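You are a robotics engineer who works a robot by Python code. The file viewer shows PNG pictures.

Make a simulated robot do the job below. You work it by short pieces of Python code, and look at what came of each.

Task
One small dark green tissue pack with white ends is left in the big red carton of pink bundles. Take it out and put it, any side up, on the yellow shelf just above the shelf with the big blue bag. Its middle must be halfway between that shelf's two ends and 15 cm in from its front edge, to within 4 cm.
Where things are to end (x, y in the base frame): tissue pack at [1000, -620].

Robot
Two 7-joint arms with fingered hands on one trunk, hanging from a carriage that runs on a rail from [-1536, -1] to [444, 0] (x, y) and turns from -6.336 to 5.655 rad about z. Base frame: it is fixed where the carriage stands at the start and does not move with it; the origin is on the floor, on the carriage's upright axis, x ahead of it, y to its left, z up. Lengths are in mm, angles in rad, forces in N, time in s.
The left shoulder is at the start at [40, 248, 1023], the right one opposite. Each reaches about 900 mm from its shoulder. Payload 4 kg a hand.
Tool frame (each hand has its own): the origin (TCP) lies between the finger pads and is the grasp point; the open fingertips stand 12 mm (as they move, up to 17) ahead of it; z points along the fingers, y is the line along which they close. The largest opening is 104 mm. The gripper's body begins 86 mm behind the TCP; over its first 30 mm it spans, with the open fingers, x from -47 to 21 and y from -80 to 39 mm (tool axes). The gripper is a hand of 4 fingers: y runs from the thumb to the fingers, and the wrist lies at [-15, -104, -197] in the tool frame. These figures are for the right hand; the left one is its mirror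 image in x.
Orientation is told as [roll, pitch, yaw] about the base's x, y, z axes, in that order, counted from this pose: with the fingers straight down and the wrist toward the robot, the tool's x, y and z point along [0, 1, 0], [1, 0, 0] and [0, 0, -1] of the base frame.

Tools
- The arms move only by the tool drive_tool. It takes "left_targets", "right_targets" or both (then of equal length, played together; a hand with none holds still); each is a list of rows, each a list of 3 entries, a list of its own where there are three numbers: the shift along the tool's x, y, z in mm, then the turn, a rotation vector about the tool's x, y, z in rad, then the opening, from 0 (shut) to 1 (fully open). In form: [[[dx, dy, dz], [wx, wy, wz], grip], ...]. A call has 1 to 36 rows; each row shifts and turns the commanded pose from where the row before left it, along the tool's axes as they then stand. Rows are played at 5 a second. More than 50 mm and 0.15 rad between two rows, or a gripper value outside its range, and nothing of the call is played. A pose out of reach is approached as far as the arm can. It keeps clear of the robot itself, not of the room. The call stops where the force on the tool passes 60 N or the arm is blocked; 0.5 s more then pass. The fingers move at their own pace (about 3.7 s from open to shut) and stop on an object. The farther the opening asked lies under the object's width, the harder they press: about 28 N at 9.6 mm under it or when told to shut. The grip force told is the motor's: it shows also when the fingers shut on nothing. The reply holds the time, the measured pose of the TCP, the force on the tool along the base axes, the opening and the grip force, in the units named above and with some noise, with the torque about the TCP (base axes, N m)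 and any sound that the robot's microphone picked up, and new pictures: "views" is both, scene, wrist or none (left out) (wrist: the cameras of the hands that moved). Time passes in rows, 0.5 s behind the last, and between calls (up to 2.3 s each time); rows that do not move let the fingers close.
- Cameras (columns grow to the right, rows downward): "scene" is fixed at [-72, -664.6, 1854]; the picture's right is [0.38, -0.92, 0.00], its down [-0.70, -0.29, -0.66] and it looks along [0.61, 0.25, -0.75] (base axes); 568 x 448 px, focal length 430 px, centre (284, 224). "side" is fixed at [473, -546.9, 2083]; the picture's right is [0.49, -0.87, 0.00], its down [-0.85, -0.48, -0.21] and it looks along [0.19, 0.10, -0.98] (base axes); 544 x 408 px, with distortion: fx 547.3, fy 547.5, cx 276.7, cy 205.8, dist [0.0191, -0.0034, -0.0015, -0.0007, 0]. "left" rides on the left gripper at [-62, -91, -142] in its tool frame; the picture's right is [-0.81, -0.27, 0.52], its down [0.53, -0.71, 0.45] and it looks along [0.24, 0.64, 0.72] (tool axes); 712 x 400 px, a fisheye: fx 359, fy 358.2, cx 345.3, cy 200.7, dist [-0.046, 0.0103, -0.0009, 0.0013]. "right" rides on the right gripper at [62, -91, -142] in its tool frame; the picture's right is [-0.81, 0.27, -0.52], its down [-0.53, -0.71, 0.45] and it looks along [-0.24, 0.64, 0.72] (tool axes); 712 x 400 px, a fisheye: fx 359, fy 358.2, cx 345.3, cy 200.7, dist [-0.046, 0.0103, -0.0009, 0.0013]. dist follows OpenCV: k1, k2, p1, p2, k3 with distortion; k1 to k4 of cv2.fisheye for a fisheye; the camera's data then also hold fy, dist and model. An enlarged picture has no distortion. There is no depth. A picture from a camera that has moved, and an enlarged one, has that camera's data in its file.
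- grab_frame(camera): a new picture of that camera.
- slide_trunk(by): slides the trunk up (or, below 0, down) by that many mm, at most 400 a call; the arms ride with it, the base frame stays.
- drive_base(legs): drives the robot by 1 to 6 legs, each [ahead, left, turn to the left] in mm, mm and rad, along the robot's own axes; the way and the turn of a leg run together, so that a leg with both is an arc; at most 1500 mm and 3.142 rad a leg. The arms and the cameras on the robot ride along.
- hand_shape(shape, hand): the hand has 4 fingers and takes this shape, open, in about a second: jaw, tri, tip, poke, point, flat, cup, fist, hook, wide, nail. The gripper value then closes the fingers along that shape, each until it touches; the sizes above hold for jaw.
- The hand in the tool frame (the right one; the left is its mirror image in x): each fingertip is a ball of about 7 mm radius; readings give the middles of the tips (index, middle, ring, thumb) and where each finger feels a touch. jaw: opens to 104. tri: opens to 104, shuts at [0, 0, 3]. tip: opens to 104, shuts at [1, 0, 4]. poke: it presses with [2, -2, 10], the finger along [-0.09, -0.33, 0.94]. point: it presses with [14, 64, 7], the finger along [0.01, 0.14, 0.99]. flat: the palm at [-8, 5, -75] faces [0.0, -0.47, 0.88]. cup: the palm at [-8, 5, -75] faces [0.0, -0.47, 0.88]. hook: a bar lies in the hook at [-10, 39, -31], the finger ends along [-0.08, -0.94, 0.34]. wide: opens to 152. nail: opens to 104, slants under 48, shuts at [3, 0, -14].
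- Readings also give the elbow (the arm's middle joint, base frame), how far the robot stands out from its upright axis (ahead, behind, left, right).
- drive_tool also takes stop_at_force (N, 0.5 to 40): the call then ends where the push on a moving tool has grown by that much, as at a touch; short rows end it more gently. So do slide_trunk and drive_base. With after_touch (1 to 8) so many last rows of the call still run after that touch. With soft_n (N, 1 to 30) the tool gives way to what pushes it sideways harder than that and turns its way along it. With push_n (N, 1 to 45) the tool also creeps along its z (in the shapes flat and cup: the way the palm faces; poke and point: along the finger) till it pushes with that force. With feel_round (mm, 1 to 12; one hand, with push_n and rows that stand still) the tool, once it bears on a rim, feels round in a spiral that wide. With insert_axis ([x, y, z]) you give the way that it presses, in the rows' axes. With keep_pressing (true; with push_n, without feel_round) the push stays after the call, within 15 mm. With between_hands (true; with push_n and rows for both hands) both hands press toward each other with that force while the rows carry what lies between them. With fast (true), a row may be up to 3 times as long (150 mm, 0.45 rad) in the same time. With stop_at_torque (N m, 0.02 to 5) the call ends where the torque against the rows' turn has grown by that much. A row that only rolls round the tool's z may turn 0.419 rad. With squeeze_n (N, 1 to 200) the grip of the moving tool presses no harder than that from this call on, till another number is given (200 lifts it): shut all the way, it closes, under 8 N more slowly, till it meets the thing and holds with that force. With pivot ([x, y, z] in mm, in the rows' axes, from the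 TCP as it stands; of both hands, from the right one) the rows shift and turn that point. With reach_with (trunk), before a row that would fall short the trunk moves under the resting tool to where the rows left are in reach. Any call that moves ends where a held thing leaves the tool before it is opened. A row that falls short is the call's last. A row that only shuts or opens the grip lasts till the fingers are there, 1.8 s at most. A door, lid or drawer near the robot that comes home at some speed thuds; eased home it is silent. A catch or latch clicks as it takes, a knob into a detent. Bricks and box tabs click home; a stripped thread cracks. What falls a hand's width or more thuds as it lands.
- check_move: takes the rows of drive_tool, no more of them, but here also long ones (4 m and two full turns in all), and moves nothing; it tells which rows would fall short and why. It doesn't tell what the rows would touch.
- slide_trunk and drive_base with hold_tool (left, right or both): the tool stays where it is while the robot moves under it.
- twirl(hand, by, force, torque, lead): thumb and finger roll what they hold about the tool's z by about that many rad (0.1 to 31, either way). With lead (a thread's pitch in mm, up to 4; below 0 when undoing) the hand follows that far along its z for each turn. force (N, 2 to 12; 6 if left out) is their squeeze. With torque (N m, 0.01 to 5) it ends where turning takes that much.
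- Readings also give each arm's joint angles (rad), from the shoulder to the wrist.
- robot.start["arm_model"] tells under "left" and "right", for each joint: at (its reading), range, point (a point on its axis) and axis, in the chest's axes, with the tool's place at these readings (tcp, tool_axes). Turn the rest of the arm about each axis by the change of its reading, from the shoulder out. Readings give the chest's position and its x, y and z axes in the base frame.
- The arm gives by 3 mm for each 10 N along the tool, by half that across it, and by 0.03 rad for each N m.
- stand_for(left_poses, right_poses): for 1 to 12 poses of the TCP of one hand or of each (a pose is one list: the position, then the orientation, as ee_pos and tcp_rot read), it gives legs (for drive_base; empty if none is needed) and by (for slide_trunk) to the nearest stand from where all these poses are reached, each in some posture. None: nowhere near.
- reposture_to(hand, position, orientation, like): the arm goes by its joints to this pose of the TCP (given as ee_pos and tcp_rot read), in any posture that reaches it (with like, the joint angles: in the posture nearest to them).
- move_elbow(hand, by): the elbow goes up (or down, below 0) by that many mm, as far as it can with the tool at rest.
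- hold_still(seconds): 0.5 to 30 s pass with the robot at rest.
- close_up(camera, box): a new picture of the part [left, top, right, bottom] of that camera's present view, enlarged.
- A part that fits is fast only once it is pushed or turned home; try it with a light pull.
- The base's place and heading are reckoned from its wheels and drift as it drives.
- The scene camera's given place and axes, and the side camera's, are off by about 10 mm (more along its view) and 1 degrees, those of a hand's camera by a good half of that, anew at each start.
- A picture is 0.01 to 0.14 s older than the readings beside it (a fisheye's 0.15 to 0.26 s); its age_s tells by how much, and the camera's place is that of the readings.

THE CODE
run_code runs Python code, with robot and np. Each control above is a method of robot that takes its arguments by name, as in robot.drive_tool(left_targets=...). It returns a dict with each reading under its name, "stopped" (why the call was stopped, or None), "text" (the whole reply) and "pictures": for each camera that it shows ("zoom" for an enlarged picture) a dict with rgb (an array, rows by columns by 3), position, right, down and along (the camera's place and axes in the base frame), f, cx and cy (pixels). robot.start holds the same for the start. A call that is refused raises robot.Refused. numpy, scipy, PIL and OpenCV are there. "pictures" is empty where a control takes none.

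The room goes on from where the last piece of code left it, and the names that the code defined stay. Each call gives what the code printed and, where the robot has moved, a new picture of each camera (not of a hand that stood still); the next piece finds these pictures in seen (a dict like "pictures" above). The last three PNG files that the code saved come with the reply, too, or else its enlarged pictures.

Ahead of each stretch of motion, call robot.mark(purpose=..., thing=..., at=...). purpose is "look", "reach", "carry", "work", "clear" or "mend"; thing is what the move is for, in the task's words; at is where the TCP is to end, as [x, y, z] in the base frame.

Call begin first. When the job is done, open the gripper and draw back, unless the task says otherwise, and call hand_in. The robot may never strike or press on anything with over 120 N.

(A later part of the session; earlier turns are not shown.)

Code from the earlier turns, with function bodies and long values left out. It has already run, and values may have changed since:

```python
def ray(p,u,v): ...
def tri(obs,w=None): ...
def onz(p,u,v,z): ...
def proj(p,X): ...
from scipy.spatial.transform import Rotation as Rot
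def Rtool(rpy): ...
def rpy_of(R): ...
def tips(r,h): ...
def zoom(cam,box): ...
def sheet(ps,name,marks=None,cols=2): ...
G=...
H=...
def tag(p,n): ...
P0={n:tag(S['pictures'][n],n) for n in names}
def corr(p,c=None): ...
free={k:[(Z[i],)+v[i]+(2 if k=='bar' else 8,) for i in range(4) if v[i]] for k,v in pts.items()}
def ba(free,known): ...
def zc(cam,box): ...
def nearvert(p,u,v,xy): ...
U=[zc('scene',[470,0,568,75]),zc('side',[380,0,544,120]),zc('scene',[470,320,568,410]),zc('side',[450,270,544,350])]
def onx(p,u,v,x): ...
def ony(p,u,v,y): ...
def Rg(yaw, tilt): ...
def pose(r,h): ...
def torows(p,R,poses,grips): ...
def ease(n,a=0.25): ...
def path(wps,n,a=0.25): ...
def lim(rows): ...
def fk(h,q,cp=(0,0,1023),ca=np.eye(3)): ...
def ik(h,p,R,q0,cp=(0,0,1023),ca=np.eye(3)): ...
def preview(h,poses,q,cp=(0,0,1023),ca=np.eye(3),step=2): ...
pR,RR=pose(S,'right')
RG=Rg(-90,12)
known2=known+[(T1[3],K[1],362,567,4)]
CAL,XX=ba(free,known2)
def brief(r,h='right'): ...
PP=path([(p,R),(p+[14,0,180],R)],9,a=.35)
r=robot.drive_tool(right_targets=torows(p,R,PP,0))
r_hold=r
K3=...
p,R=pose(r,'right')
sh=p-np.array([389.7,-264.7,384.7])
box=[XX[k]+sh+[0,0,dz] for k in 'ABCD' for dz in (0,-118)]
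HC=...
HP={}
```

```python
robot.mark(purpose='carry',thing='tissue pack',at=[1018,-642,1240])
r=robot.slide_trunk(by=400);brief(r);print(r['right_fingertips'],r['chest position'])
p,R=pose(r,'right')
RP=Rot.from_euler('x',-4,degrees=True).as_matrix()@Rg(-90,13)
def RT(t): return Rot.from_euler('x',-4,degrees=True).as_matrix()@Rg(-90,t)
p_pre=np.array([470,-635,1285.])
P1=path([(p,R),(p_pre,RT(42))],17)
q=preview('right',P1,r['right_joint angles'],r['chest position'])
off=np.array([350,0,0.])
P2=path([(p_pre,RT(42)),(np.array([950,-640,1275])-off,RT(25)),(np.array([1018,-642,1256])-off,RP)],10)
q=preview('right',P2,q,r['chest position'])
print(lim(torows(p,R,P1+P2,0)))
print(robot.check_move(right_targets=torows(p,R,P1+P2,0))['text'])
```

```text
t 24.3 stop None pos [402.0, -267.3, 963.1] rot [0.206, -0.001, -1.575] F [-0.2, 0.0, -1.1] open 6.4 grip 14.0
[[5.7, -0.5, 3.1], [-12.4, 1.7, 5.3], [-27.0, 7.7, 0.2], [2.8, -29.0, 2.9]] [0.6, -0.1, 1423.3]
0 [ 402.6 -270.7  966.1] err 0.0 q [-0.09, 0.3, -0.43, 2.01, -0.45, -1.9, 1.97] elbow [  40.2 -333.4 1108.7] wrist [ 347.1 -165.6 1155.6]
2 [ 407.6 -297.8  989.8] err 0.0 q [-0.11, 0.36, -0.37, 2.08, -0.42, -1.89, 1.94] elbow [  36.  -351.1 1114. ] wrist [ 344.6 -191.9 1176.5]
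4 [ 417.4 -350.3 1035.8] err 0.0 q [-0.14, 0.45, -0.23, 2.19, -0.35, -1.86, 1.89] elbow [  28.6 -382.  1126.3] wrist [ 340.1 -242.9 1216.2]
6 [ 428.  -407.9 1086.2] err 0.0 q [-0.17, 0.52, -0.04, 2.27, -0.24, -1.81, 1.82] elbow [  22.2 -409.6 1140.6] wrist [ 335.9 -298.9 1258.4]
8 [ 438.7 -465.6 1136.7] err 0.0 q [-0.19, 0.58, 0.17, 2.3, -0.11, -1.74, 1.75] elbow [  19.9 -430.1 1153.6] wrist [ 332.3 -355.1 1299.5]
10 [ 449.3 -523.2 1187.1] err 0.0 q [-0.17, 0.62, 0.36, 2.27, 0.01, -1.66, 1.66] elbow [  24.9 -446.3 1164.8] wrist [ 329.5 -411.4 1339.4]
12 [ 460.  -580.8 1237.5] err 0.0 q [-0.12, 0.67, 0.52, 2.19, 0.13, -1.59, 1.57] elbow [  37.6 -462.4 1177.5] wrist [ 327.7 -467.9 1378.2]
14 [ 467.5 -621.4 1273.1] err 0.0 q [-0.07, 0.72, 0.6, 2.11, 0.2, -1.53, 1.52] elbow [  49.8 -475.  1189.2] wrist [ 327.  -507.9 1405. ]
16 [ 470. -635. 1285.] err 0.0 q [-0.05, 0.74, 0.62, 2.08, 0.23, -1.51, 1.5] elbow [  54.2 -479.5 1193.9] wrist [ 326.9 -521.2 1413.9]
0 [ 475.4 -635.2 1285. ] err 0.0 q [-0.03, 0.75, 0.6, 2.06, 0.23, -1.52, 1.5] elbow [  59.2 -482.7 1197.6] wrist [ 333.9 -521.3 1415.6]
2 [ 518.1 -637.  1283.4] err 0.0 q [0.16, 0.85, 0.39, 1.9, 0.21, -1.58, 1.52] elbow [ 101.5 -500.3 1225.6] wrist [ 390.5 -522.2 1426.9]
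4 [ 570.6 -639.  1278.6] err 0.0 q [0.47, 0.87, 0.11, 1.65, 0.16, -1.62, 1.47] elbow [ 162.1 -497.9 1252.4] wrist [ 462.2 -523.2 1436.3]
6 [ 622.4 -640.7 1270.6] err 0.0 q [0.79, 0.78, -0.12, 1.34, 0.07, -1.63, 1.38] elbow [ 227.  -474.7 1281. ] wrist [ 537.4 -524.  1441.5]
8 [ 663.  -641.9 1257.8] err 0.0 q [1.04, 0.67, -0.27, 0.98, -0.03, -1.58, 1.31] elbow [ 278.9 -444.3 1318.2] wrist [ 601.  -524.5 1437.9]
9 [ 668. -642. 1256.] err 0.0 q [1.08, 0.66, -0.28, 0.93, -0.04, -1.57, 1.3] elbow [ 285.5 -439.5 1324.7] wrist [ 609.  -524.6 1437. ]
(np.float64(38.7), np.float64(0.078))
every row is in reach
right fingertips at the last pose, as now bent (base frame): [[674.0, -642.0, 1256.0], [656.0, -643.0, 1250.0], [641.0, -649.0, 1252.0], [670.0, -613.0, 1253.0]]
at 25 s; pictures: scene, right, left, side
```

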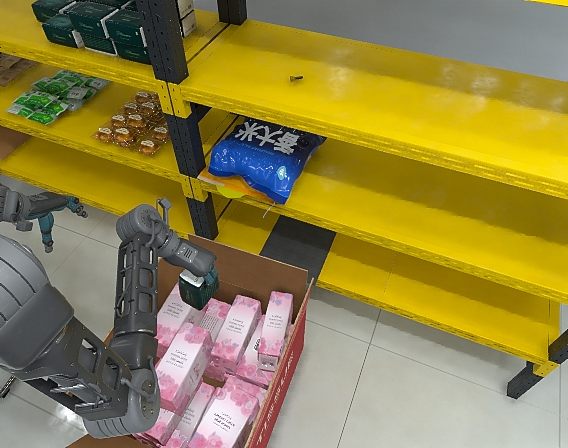

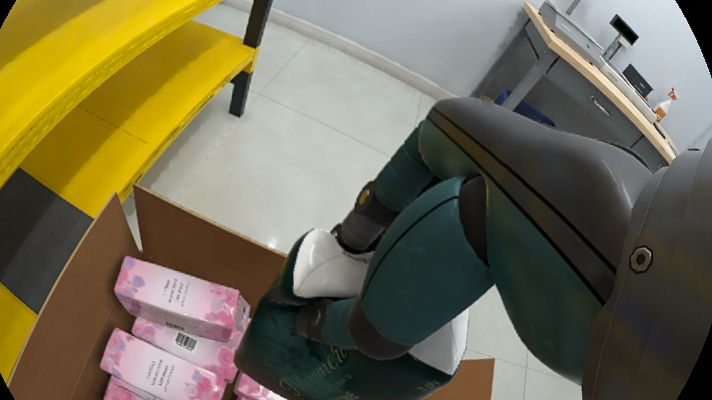

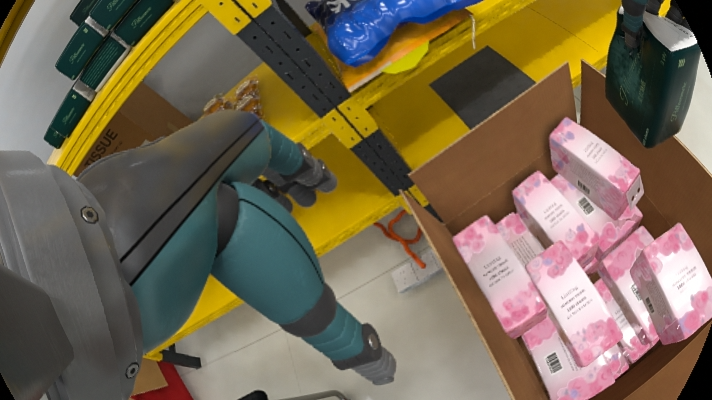

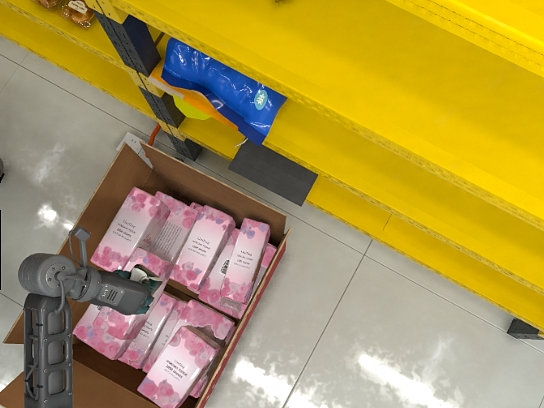

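```python
K4=[tag(zoom('left',[190,0,390,160]),'left'),tag(zoom('right',[200,20,300,130]),'right'),tag(zoom('scene',[145,195,240,315]),'scene'),tag(zoom('side',[60,225,175,320]),'side')]
r4=r
robot.mark(purpose='carry',thing='tissue pack',at=[1018,-642,1240])
p_pre=np.array([420,-635,1290.])
P1=path([(p,R),(p_pre,RT(40))],18)
r=robot.drive_tool(right_targets=torows(p,R,P1,0));brief(r);print(r['right_fingertips'],r['stands out'])
if r['stopped'] is None and r['right_fingertips'][3][1]<-22:
    r=robot.drive_base(legs=[[350,0,0]])
print(r['text'])
sheet([corr(k) for k in K4],'k4.png',[XX[k] for k in ('slotU','holeU','brU','holeP','holeM','brM')]+[(863.4,-1297.3,242.6),(862,-1297,0)])
```

```text
t 31.3 stop None pos [417.0, -634.6, 1290.6] rot [0.702, -0.067, -1.575] F [0.1, 0.5, -1.6] open 6.4 grip 14.1
[[5.7, -0.5, 3.1], [-12.4, 1.7, 5.3], [-27.0, 7.7, 0.2], [2.8, -29.0, 2.9]] [436.0, 94.0, 500.0, 678.0]
time_s: 33.9
left_ee_pos: [677.3, 68.0, 1046.4]
left_tcp_rot: [-0.002, -0.001, 0.0]
left_contact_force: [0.4, 0.0, 0.0]
left_torque: [0.02, 0.01, 0.01]
left_opening: 103.6
left_finger_force: 0.1
left_shape: jaw
left_fingertips: [[-6.2, 58.5, 2.8], [10.8, 59.1, 4.1], [27.6, 60.1, -0.1], [-0.5, -58.6, 1.9]]
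left_joint angles: [0.497, 0.677, -1.304, 2.395, 0.021, -1.705, 1.365]
left_elbow: [523.5, 428.0, 1186.4]
right_ee_pos: [766.9, -634.6, 1291.1]
right_tcp_rot: [0.702, -0.068, -1.575]
right_contact_force: [0.2, 0.1, -1.3]
right_torque: [0.01, 0.04, -0.01]
right_opening: 6.4
right_finger_force: 13.8
right_shape: jaw
right_fingertips: [[5.7, -0.5, 3.1], [-12.4, 1.7, 5.3], [-27.6, 6.2, 0.2], [2.8, -29.0, 2.9]]
right_joint angles: [-0.182, 0.71, 0.785, 2.197, 0.304, -1.571, 1.449]
right_elbow: [367.6, -475.3, 1189.1]
trunk travel left (down, up): [-544.0, 219.0]
robot x, y, heading: [348.5, 1.4, 0.002]
stands out: [436.0, 94.0, 500.0, 678.0]
chest position: [350.0, -0.0, 1422.5]
chest axes: [[1.0, 0.0, 0.0], [0.0, 1.0, 0.0001], [0.0, -0.0001, 1.0]]
k4.png 712 712
at 34 s; pictures: scene, right, left, side, k4.png
```

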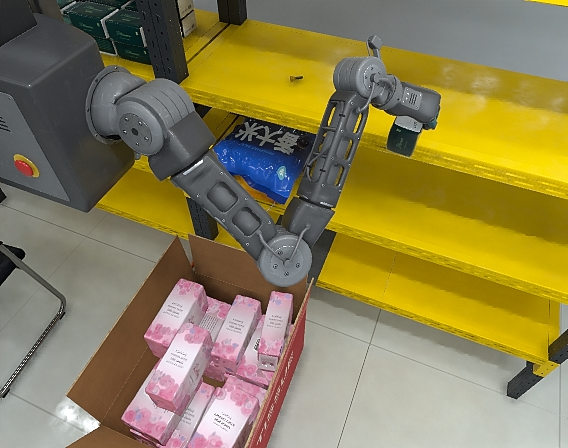

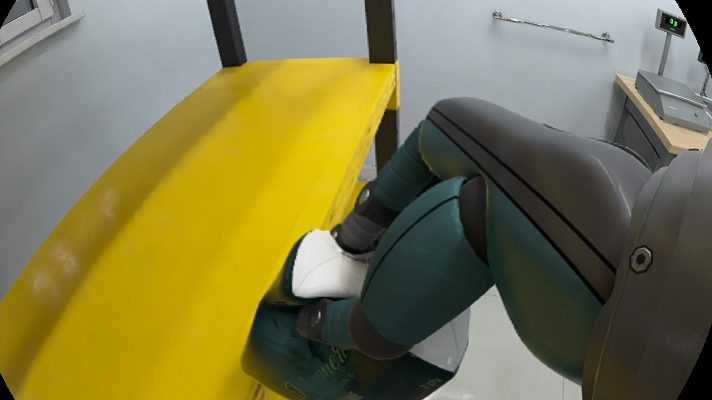

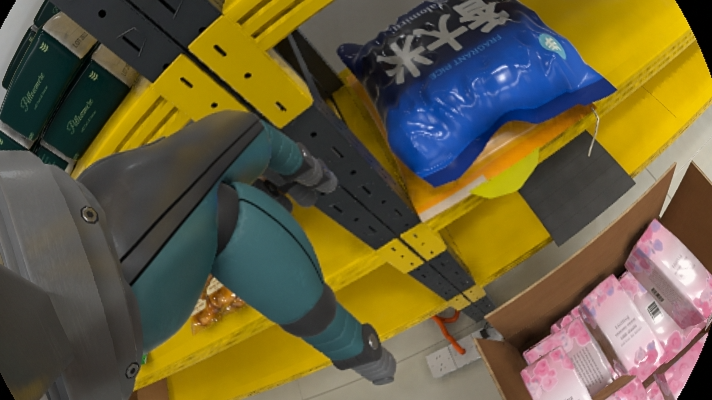

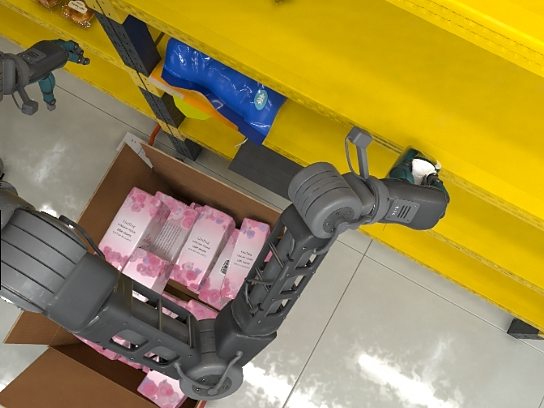

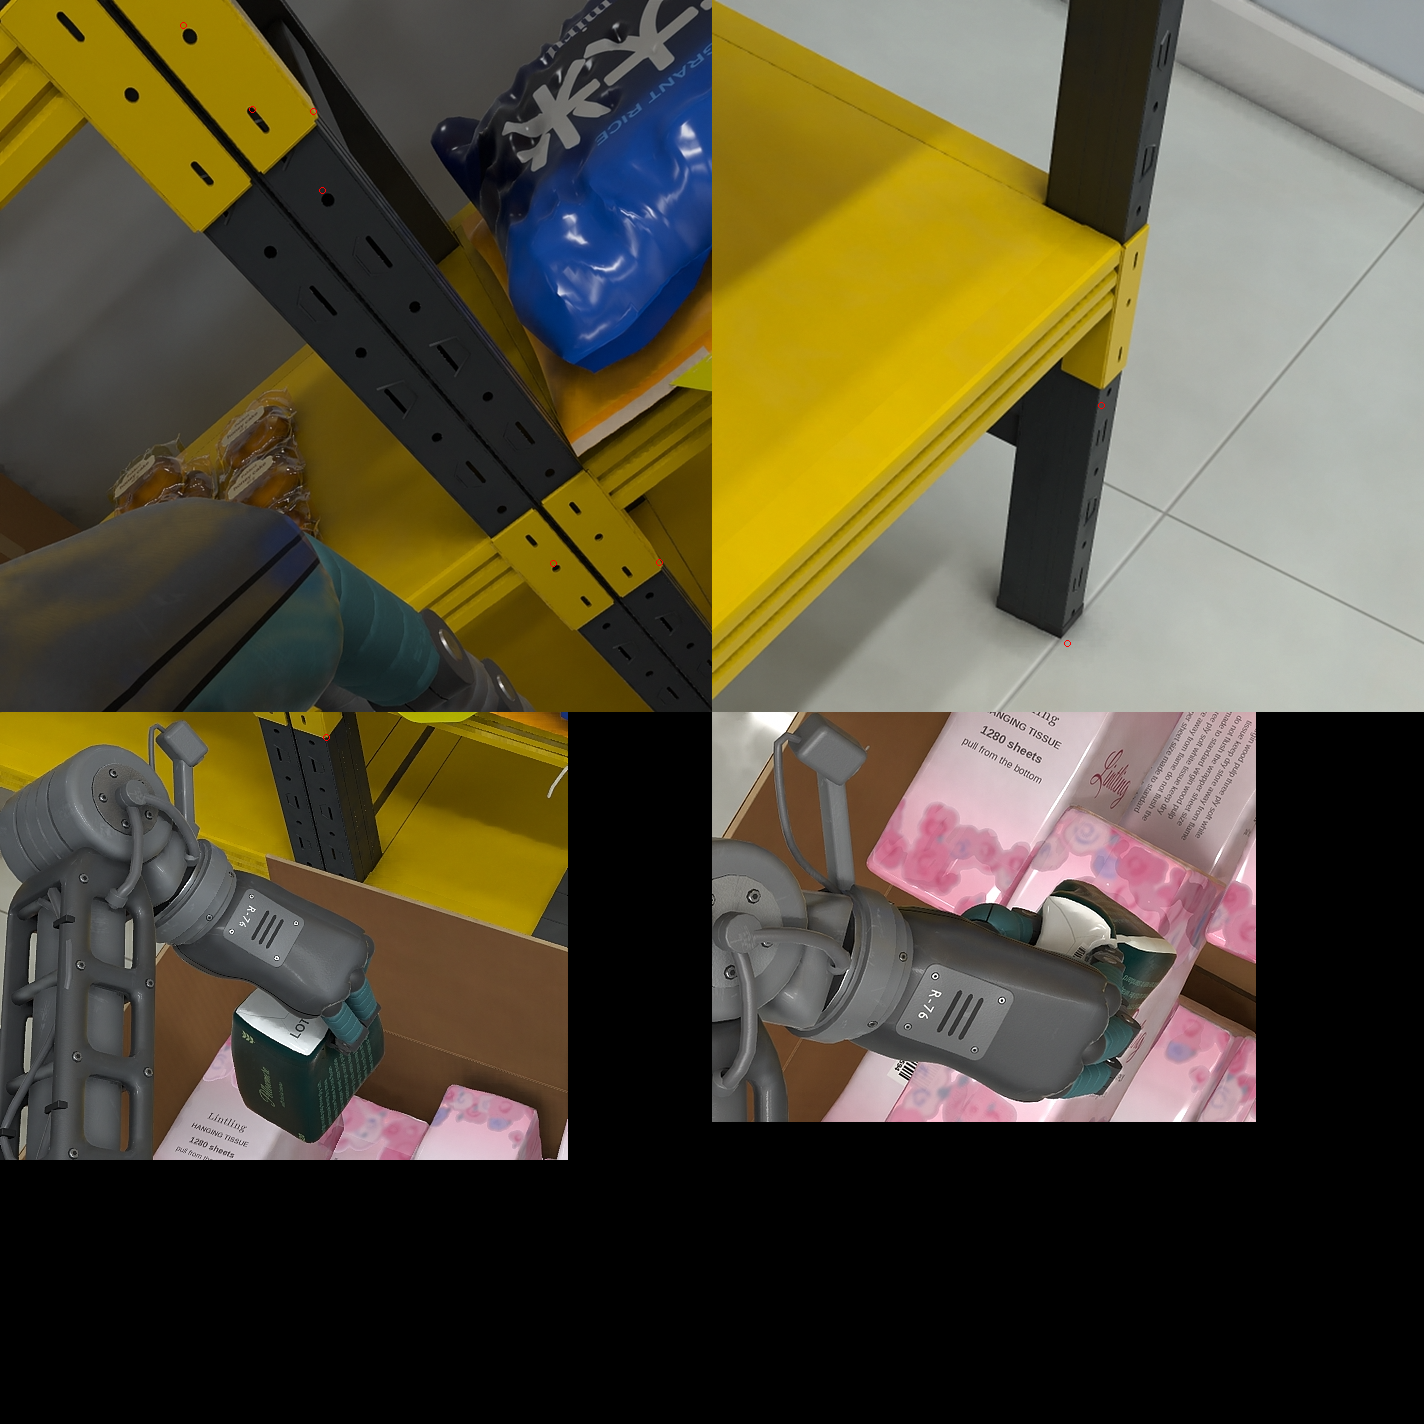

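```python
r5=r
K5=[tag(zoom('left',[170,0,350,160]),'left'),tag(zoom('right',[340,30,440,130]),'right'),tag(zoom('scene',[320,25,460,165]),'scene'),tag(zoom('side',[280,115,460,250]),'side')]
sheet([corr(k) for k in K5],'k5.png',[XX[k] for k in ('slotU','holeU','brU','holeP')]+[(856,-1297,1146)]+list(tips(r,'right')))
```

```text
k5.png 712 712
at 37 s; pictures: k5.png
```

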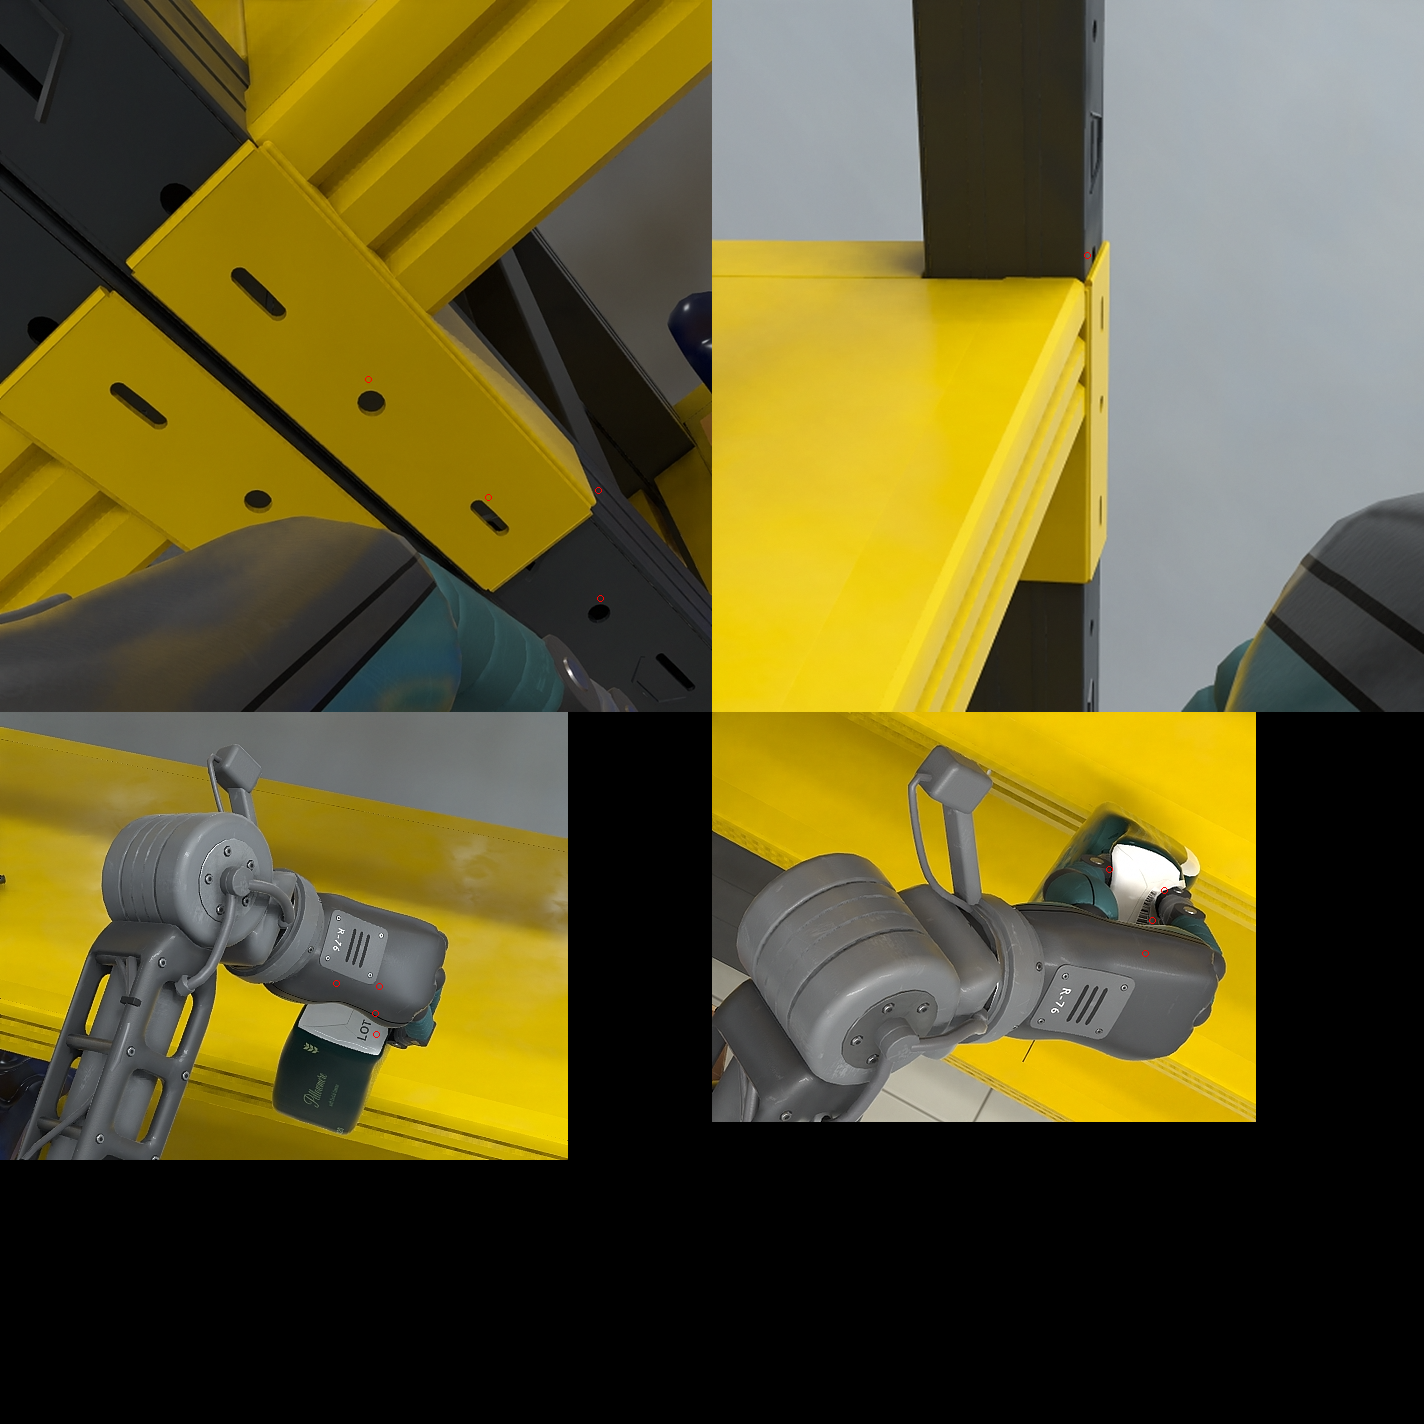

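```python
def raw(p):
    q=dict(p)
    for a in ('position','right','down','along'): q[a]=P0[p['cam']][a]
    return q
free['slotU']+=[(K4[0],258,120,2),(K5[0],489,518,4)]
free['holeU']+=[(K4[0],190,36,2),(K5[0],371,403,4)]
free['brU']+=[(K4[0],317,118,3),(K5[0],595,504,5)]
free['holeP']+=[(K4[0],327,199,2),(K5[0],599,613,4)]
free['holeM']+=[(K4[0],556,568,2)];free['brM']+=[(K4[0],661,567,3)]
free['brTop']=[(G[0],235,121,3),(K5[0],258,146,5)]
free['footR']=[(raw(U[2]),263,823-448,3),(raw(U[3]),890-568,771-448,3),(K4[1],1061-712,637,4)]
free['brLowR']=[(raw(U[2]),394,712-448,3),(raw(U[3]),1047-568,776-448,3),(K4[1],1102-712,388,4)]
free['Rplate4']=[(K4[2],264,931-712,3),(K4[3],963-712,1016-712,3)]
free['Rplate5']=[(K5[2],358,948-712,3),(K5[3],1088-712,1007-712,3)]
CAL,XX=ba(free,known2)
U2=[corr(raw(u)) for u in U]
print('upper beam bottom',onx(U2[1],1110-568,263,854),onx(U2[1],580-568,2,854),'scene',onx(U2[0],560,40,854))
print('right top corner',ony(corr(K5[1]),1086-712,280,XX['brLowR'][1]),onz(corr(K5[1]),1086-712,280,XX['brTop'][2]))
print('front edge side', [onx(corr(H[1]),u-568,v,854) for u,v in [(580,272),(820,404)]], 'scene',[onx(corr(H[0]),u,v,854) for u,v in [(10,341),(400,441)]])
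p,R=pose(r,'right');p4,R4=pose(r4,'right')
print('plate in tool',RR.T@(XX['Rplate']-pR),R4.T@(XX['Rplate4']-p4),R.T@(XX['Rplate5']-p))
ph,Rh=pose(r_hold,'right')
HT={k:Rh.T@v for k,v in HP.items()}
sheet([corr(K5[2]),corr(K5[3])],'k6.png',[p+R@v for k,v in HT.items() if k!='Bb'])
print('boss',tri([(corr(K5[2]),240,884-712),(corr(K5[3]),903-712,1047-712)]),'wrist',p+R@[-15,-104,-197])
print('cam',tri([(corr(K5[2]),238,762-712),(corr(K5[3]),955-712,773-712)]))
```

```text
scene [2.4 1.6 8.4] [-1.2 -0.3 -0.4]
side [-7.2  2.7 -4.6] [ 0.  -0.1  0. ]
left [-0.7 -1.5 -8.7] [-0.4 -0.3  0.4]
right [ 3.2 -2.7 10.6] [-0.4  0.3 -0.1]
A [ 418.9 -237.7  412.8] [1.3 1.3 2.7] [2.2, 2.6, 4.6, 1.3, 2.3, 0.5]
B [ 420.2 -292.2  409.5] [1.4 1.4 2.7] [2.1, 7.3, 2.8, 2.8, 5.3, 1.0]
C [ 337.6 -292.2  411.6] [1.2 1.5 2.6] [1.1, 4.9, 4.9, 3.5, 0.2]
D [ 339.1 -238.6  410.8] [1.5 1.7 3.9] [2.3, 1.1, 5.7, 1.7, 5.5]
bar [ 394.  -277.8  414.8] [0.7 0.9 1.6] [2.1, 0.5, 0.6, 0.9, 2.1, 2.2]
hole1 [ 443.9 -373.9  408.7] [0.6 0.8 1.5] [0.9, 2.1, 1.5, 0.8, 2.2]
hole2 [ 450.  -401.6  407.4] [0.8 1.4 1.9] [2.0, 0.5, 1.3]
slotU [ 849.3   80.5 1042.8] [2.7 1.4 2.1] [0.6, 0.1, 1.2, 1.6]
holeU [ 848.6   80.3 1086.6] [2.7 1.4 1.9] [0.4, 0.8, 1.3, 1.5]
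brU [ 849.4   56.4 1025.2] [2.7 1.4 2.2] [1.1, 0.7, 0.6, 3.0]
holeP [851.8  78.6 993.5] [2.7 1.5 2.3] [0.2, 0.2, 0.6, 1.6]
holeM [850.6 118.6 699.1] [2.9 2.2 3.9] [1.1, 1.1, 0.2]
brM [851.2  56.1 637.9] [2.8 2.1 4.3] [0.2, 0.3, 0.8]
tagc [838.8 -20.7 776.1] [2.6 2.1 4. ] [0.2, 0.2]
string [ 807.4 -218.5  717.1] [1.9 1.4 2.2] [0.6, 0.6, 0.3]
bag [ 818.8 -292.2  802.5] [1.8 1.4 1.9] [1.1, 0.2, 1.6]
bolt [ 990.1 -244.4 1144.9] [4.5 2.5 4.6] [1.3, 1.0]
Lplate [377.3 -48.3 654.3] [2.1 3.1 5.8] [6.2, 9.4]
Rplate [ 381.4 -537.2  657.5] [1.8 1.7 5.7] [0.3, 0.4]
nearb [ 327.8 -298.2  443.6] [1.6 1.8 3.4] [1.6, 1.3, 0.4]
brTop [ 854.1   59.7 1138.3] [3.9 1.6 1.8] [0.3, 0.4]
footR [  858.2 -1290.1     5. ] [ 4.4  5.3 10.7] [0.6, 1.1, 1.7]
brLowR [  855.5 -1287.5   258.8] [3.9 4.7 8.3] [1.2, 0.9, 1.3]
Rplate4 [ 364.6 -254.  1080.9] [2.3 2.7 5.3] [3.6, 2.3]
Rplate5 [ 675.3 -616.  1377.9] [4.3 2.8 4.6] [0.7, 0.5]
[[-2.0, 1.0], [-1.0, 3.0], [-10.0, -28.0], [-0.0, 3.0], [2.0, 2.0], [6.0, -17.0], [-2.0, 2.0], [-1.0, -5.0], [-2.0, -2.0], [-2.0, 7.0], [3.0, 5.0]]
upper beam bottom [ 854.  -669.3 1507.6] [ 854.  -465.9 1507.3] scene [ 854.  -821.9 1510.4]
right top corner [  853.5 -1287.5  1139. ] [  853.8 -1289.4  1138.3]
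front edge side [array([ 854. , -225.5, 1147.6]), array([ 854. , -329.5, 1142.1])] scene [array([ 854. , -177.6, 1143.4]), array([ 854. , -372.6, 1142.5])]
plate in tool [ -12.8   -5.9 -124.5] [ -12.6  -13.  -123. ] [ -13.2  -12.3 -126.3]
k6.png 568 448
boss (array([ 605.7, -552.6, 1443.8]), [0.1, 0.1]) wrist [ 628.7 -520.7 1424.4]
cam (array([ 712.6, -519.5, 1454.8]), [1.2, 1.2])
at 37 s; pictures: k6.png
```

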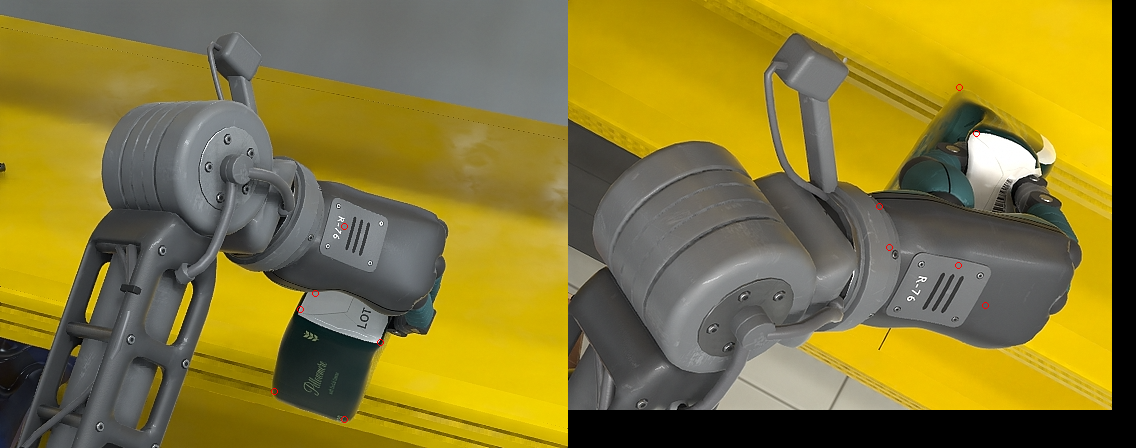

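```python
p,R=pose(r,'right')
for k,v in HT.items(): print(k,RP@v)
P2=path([(p,R),((900,-639,1276),RT(38)),((1000,-642,1262),RT(25)),((1020,-642,1246),RP)],14)
for a,B in P2: print(a,'low',round(min((a+B@v)[2] for k,v in HT.items() if k!='Bb'),0),'wrist',a+B@[-15,-104,-197])
rows=torows(p,R,P2,0);print(lim(rows))
c=robot.check_move(right_targets=rows)['text'];print(c)
if c.startswith('every row'):
    robot.mark(purpose='carry',thing='tissue pack',at=[1020,-642,1230])
    r=robot.drive_tool(right_targets=rows);print(r['text'])
```

```text
Ab [ 25.8  46.1 -83.8]
Db [-53.4  53.9 -92.8]
Dt [-49.5  45.6  31. ]
Ct [-55.3  -9.4  22.8]
Cb [-63.2   0.1 -91.5]
Bb [  25.5   -9.1 -119.7]
At [18.5 34.6 26.5]
[ 771.  -634.7 1290.7] low 1181.0 wrist [ 633.  -520.8 1424.2]
[ 783.3 -635.2 1289.5] low 1179.0 wrist [ 645.7 -521.3 1423.4]
[ 803.8 -635.9 1287.3] low 1177.0 wrist [ 667.  -522.  1422.1]
[ 832.4 -636.8 1284.1] low 1174.0 wrist [ 696.7 -522.9 1420. ]
[ 861.  -637.8 1280.8] low 1171.0 wrist [ 726.4 -523.8 1417.7]
[ 889.7 -638.7 1277.3] low 1168.0 wrist [ 756.1 -524.7 1415.3]
[ 919.8 -639.6 1273.7] low 1165.0 wrist [ 792.8 -525.3 1417.5]
[ 953.4 -640.8 1270.1] low 1163.0 wrist [ 836.5 -525.9 1421.7]
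[ 983.2 -641.7 1266. ] low 1161.0 wrist [ 876.9 -526.3 1424.9]
[1001.7 -642.  1261.3] low 1159.0 wrist [ 906.8 -526.2 1426.9]
[1013.  -642.  1255.3] low 1157.0 wrist [ 933.5 -525.6 1428.5]
[1018.5 -642.  1250.3] low 1155.0 wrist [ 950.3 -525.3 1428. ]
[1019.9 -642.  1247.1] low 1154.0 wrist [ 958.6 -525.2 1427.2]
[1020. -642. 1246.] low 1153.0 wrist [ 961.1 -525.1 1426.9]
(np.float64(33.8), np.float64(0.087))
every row is in reach
right fingertips at the last pose, as now bent (base frame): [[1027.0, -642.0, 1244.0], [1010.0, -644.0, 1238.0], [993.0, -650.0, 1240.0], [1022.0, -614.0, 1241.0]]
time_s: 42.3
left_ee_pos: [677.8, 68.0, 1046.3]
left_tcp_rot: [-0.002, -0.001, 0.0]
left_contact_force: [0.6, 0.2, 0.1]
left_torque: [-0.01, -0.01, 0.02]
left_opening: 103.6
left_finger_force: 0.1
left_shape: jaw
left_fingertips: [[-6.2, 58.5, 2.8], [10.8, 59.1, 4.1], [27.6, 60.1, -0.1], [-0.5, -58.6, 1.9]]
left_joint angles: [0.497, 0.677, -1.304, 2.395, 0.021, -1.703, 1.367]
left_elbow: [524.7, 430.5, 1188.5]
right_ee_pos: [1020.5, -642.7, 1245.5]
right_tcp_rot: [0.227, -0.068, -1.568]
right_contact_force: [-0.6, 0.3, -1.7]
right_torque: [0.0, -0.01, 0.0]
right_opening: 5.8
right_finger_force: 14.4
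right_shape: jaw
right_fingertips: [[5.7, -0.5, 3.1], [-12.4, 1.7, 5.3], [-27.6, 6.2, 0.2], [2.8, -29.0, 2.9]]
right_joint angles: [1.086, 0.672, -0.346, 0.902, 0.007, -1.545, 1.332]
right_elbow: [634.0, -441.0, 1325.8]
right joints allow a turn about the tool's z of: [0.349, -2.094]
trunk travel left (down, up): [-544.0, 219.0]
robot x, y, heading: [349.0, 1.4, 0.002]
stands out: [711.0, 94.0, 500.0, 684.0]
chest position: [350.5, -0.0, 1422.5]
chest axes: [[1.0, 0.0, -0.0001], [0.0, 1.0, 0.0], [0.0001, 0.0, 1.0]]
at 42 s; pictures: scene, right, side
```

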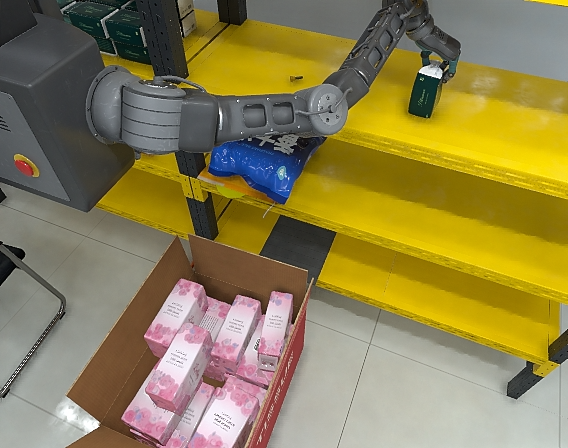

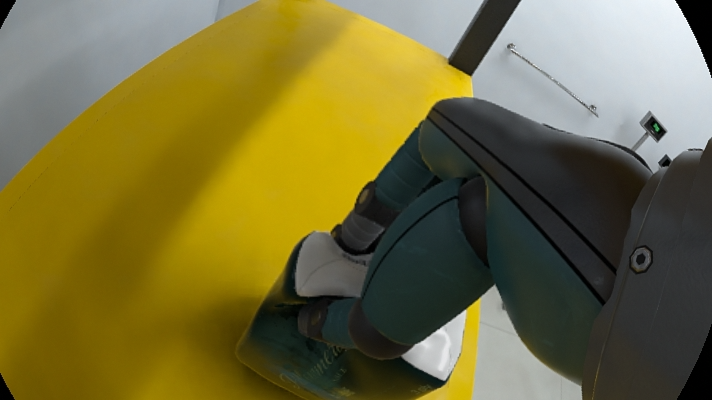

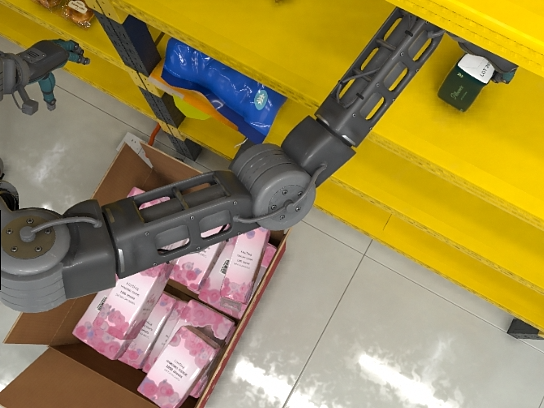

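```python
p,R=pose(r,'right')
K7=[zc('scene',[385,45,480,128]),zc('side',[420,35,525,120]),zc('right',[220,200,490,400])]
bx=[(1000+a,-620+b,z) for a in(-42,42) for b in(-28,28) for z in (1152,1270)]
sheet(K7,'k7.png',bx)
```

```text
k7.png 712 712
at 45 s; pictures: k7.png
```

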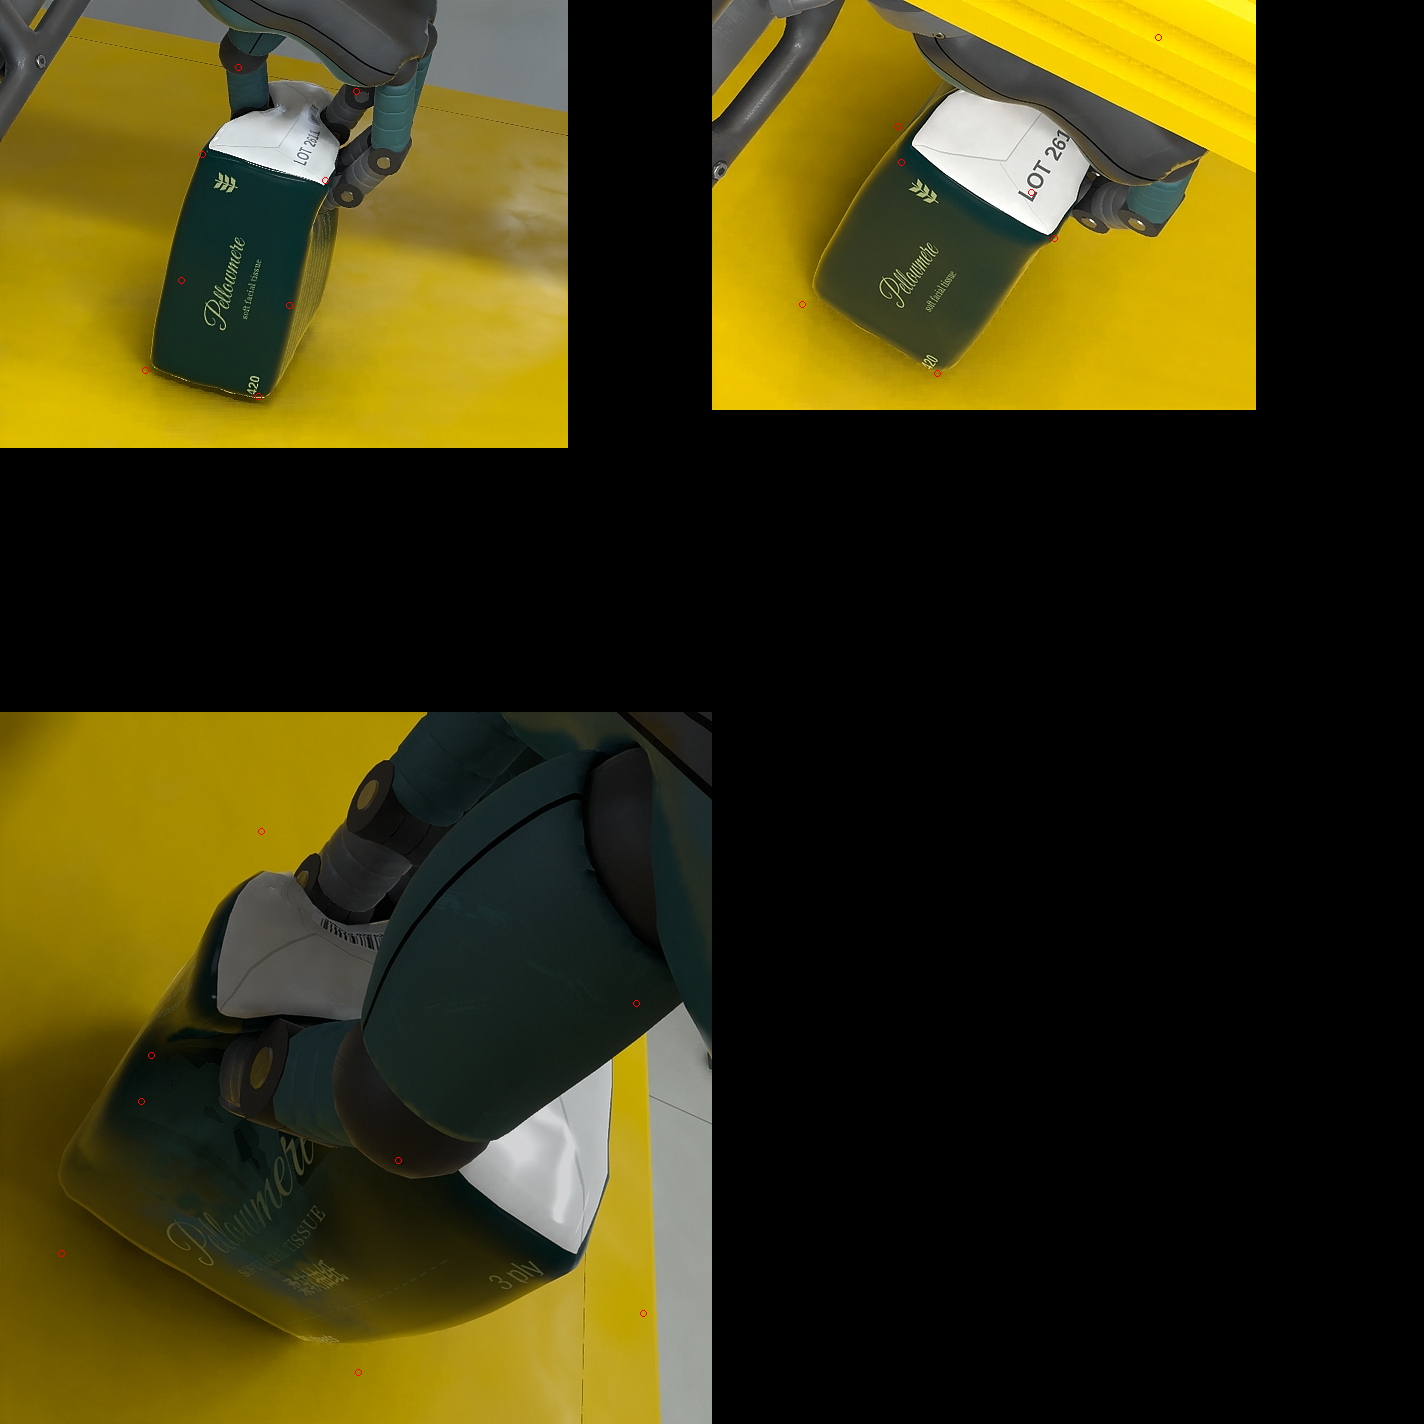

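```python
p,R=pose(r,'right')
PP=[(p+[0,min(i,3)*0.7,-2.5*i],R) for i in range(1,10)]
robot.mark(purpose='carry',thing='tissue pack',at=[1020,-641,1230])
r=robot.drive_tool(right_targets=torows(p,R,PP,0),stop_at_force=2.2);brief(r);print(r['right_torque'])
K8=[zc('scene',[385,45,480,128]),zc('side',[420,35,525,120])]
bx=[(1000+a,-620+b,z) for a in(-42,42) for b in(-28,28) for z in (1141,1260)]
sheet(K8,'k8.png',bx)
```

```text
t 46.4 stop stopped in row 5 (right hand): the force on the tool changed by as much as was asked; the commanded pose now lies on the row's line, as far along as the tool got pos [1021.2, -640.2, 1240.2] rot [0.227, -0.068, -1.566] F [-0.4, -0.3, 1.0] open 5.7 grip 14.7
[0.0, 0.0, 0.04]
k8.png 568 448
at 47 s; pictures: scene, right, side, k8.png
```

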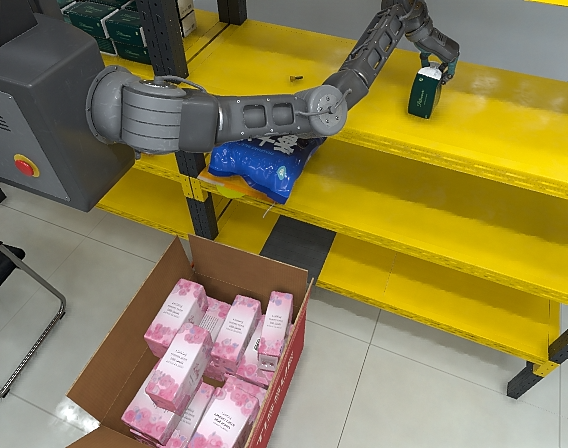

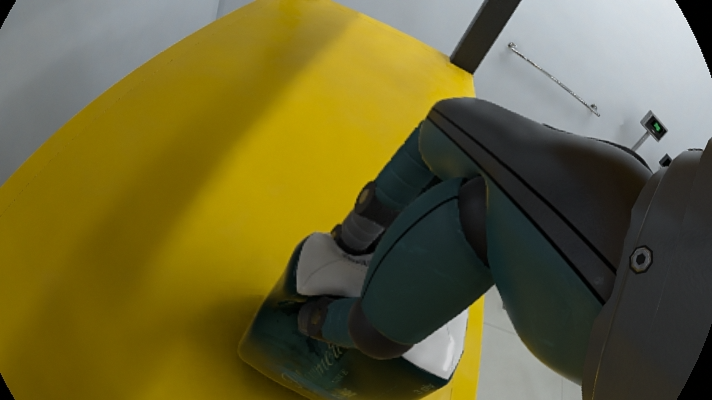

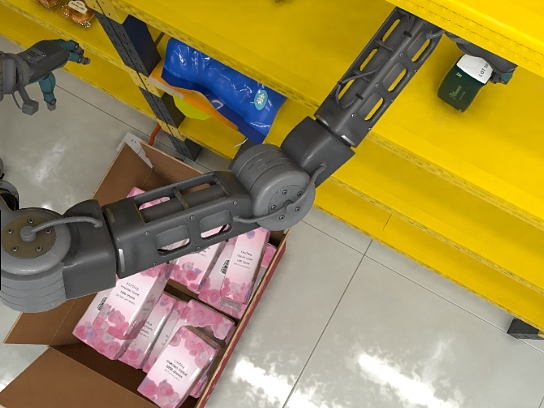

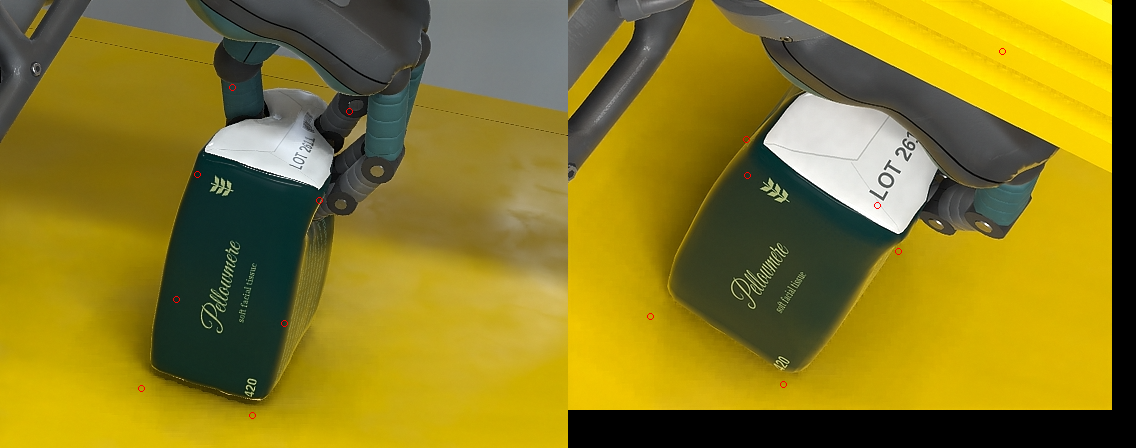

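```python
p,R=pose(r,'right')
robot.mark(purpose='clear',thing='tissue pack',at=[760,-624,1310])
ys=[2,5,8,11,14,16,17,17,17,17,17,17,17,17]
PP=[(p+[0,y,0],R) for y in ys]
r=robot.drive_tool(right_targets=torows(p,R,PP,0.95));brief(r);print(r['right_fingertips'])
K9=[zc('scene',[385,45,480,128]),zc('side',[420,35,525,120])]
bx=[(1000+a,-620+b,z) for a in(-42,42) for b in(-28,28) for z in (1147,1266)]
sheet(K9,'k9.png',bx)
```

```text
t 49.5 stop None pos [1020.6, -623.9, 1240.7] rot [0.227, -0.068, -1.566] F [0.0, -0.5, -0.3] open 96.5 grip 0.0
[[6.5, 55.4, 2.6], [-10.6, 57.3, 4.1], [-26.7, 57.6, -0.6], [-0.5, -57.1, 2.3]]
k9.png 568 448
at 50 s; pictures: scene, right, side, k9.png
```

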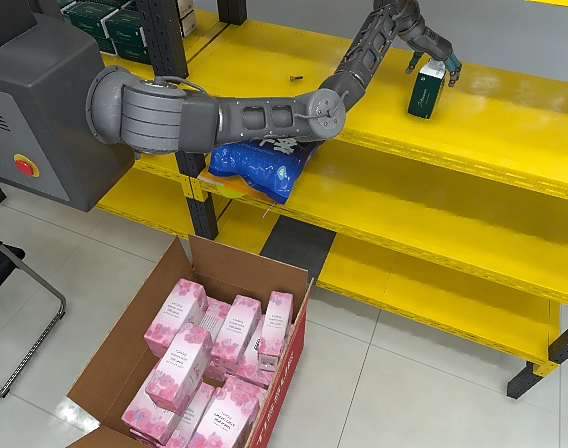

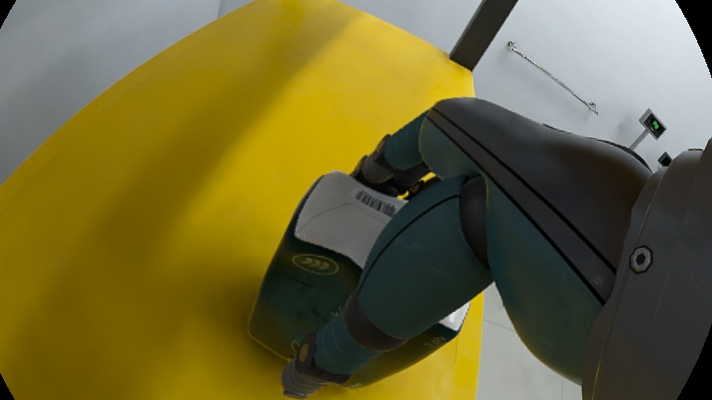

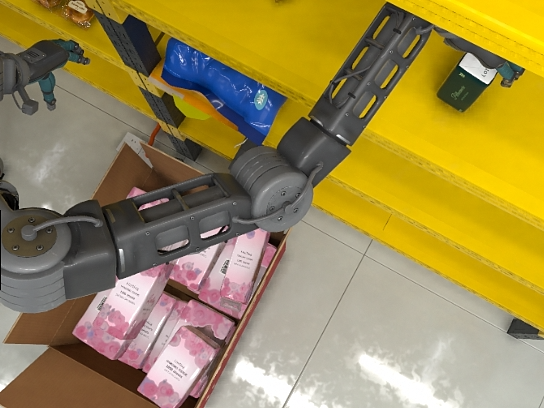

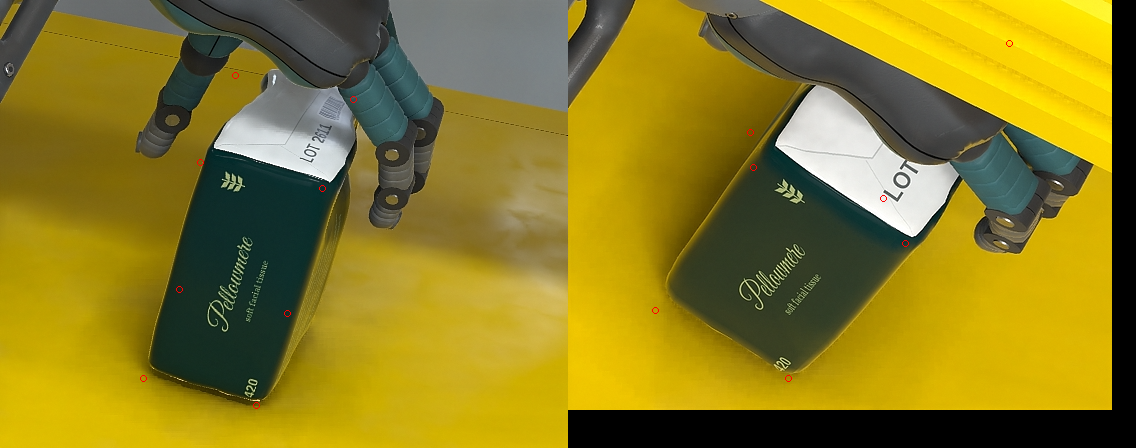

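```python
p,R=pose(r,'right')
robot.mark(purpose='clear',thing='tissue pack',at=[760,-625,1290])
P3=path([(p,R),((988,-625,1258),RT(25)),((900,-625,1279),RT(38)),((760,-625,1290),RT(40))],13)
rows=torows(p,R,P3,1);print(lim(rows))
r=robot.drive_tool(right_targets=rows);brief(r)
K10=[zc('scene',[385,45,480,128]),zc('side',[420,25,530,120]),zc('scene',[140,280,310,448]),zc('side',[95,225,255,400])]
sheet(K10,'k10.png',bx)
```

```text
(np.float64(33.6), np.float64(0.09))
t 52.4 stop None pos [758.8, -622.9, 1289.6] rot [0.698, -0.068, -1.574] F [-0.4, -0.2, -0.3] open 98.1 grip 0.2
k10.png 568 448
at 53 s; pictures: scene, right, side, k10.png
```

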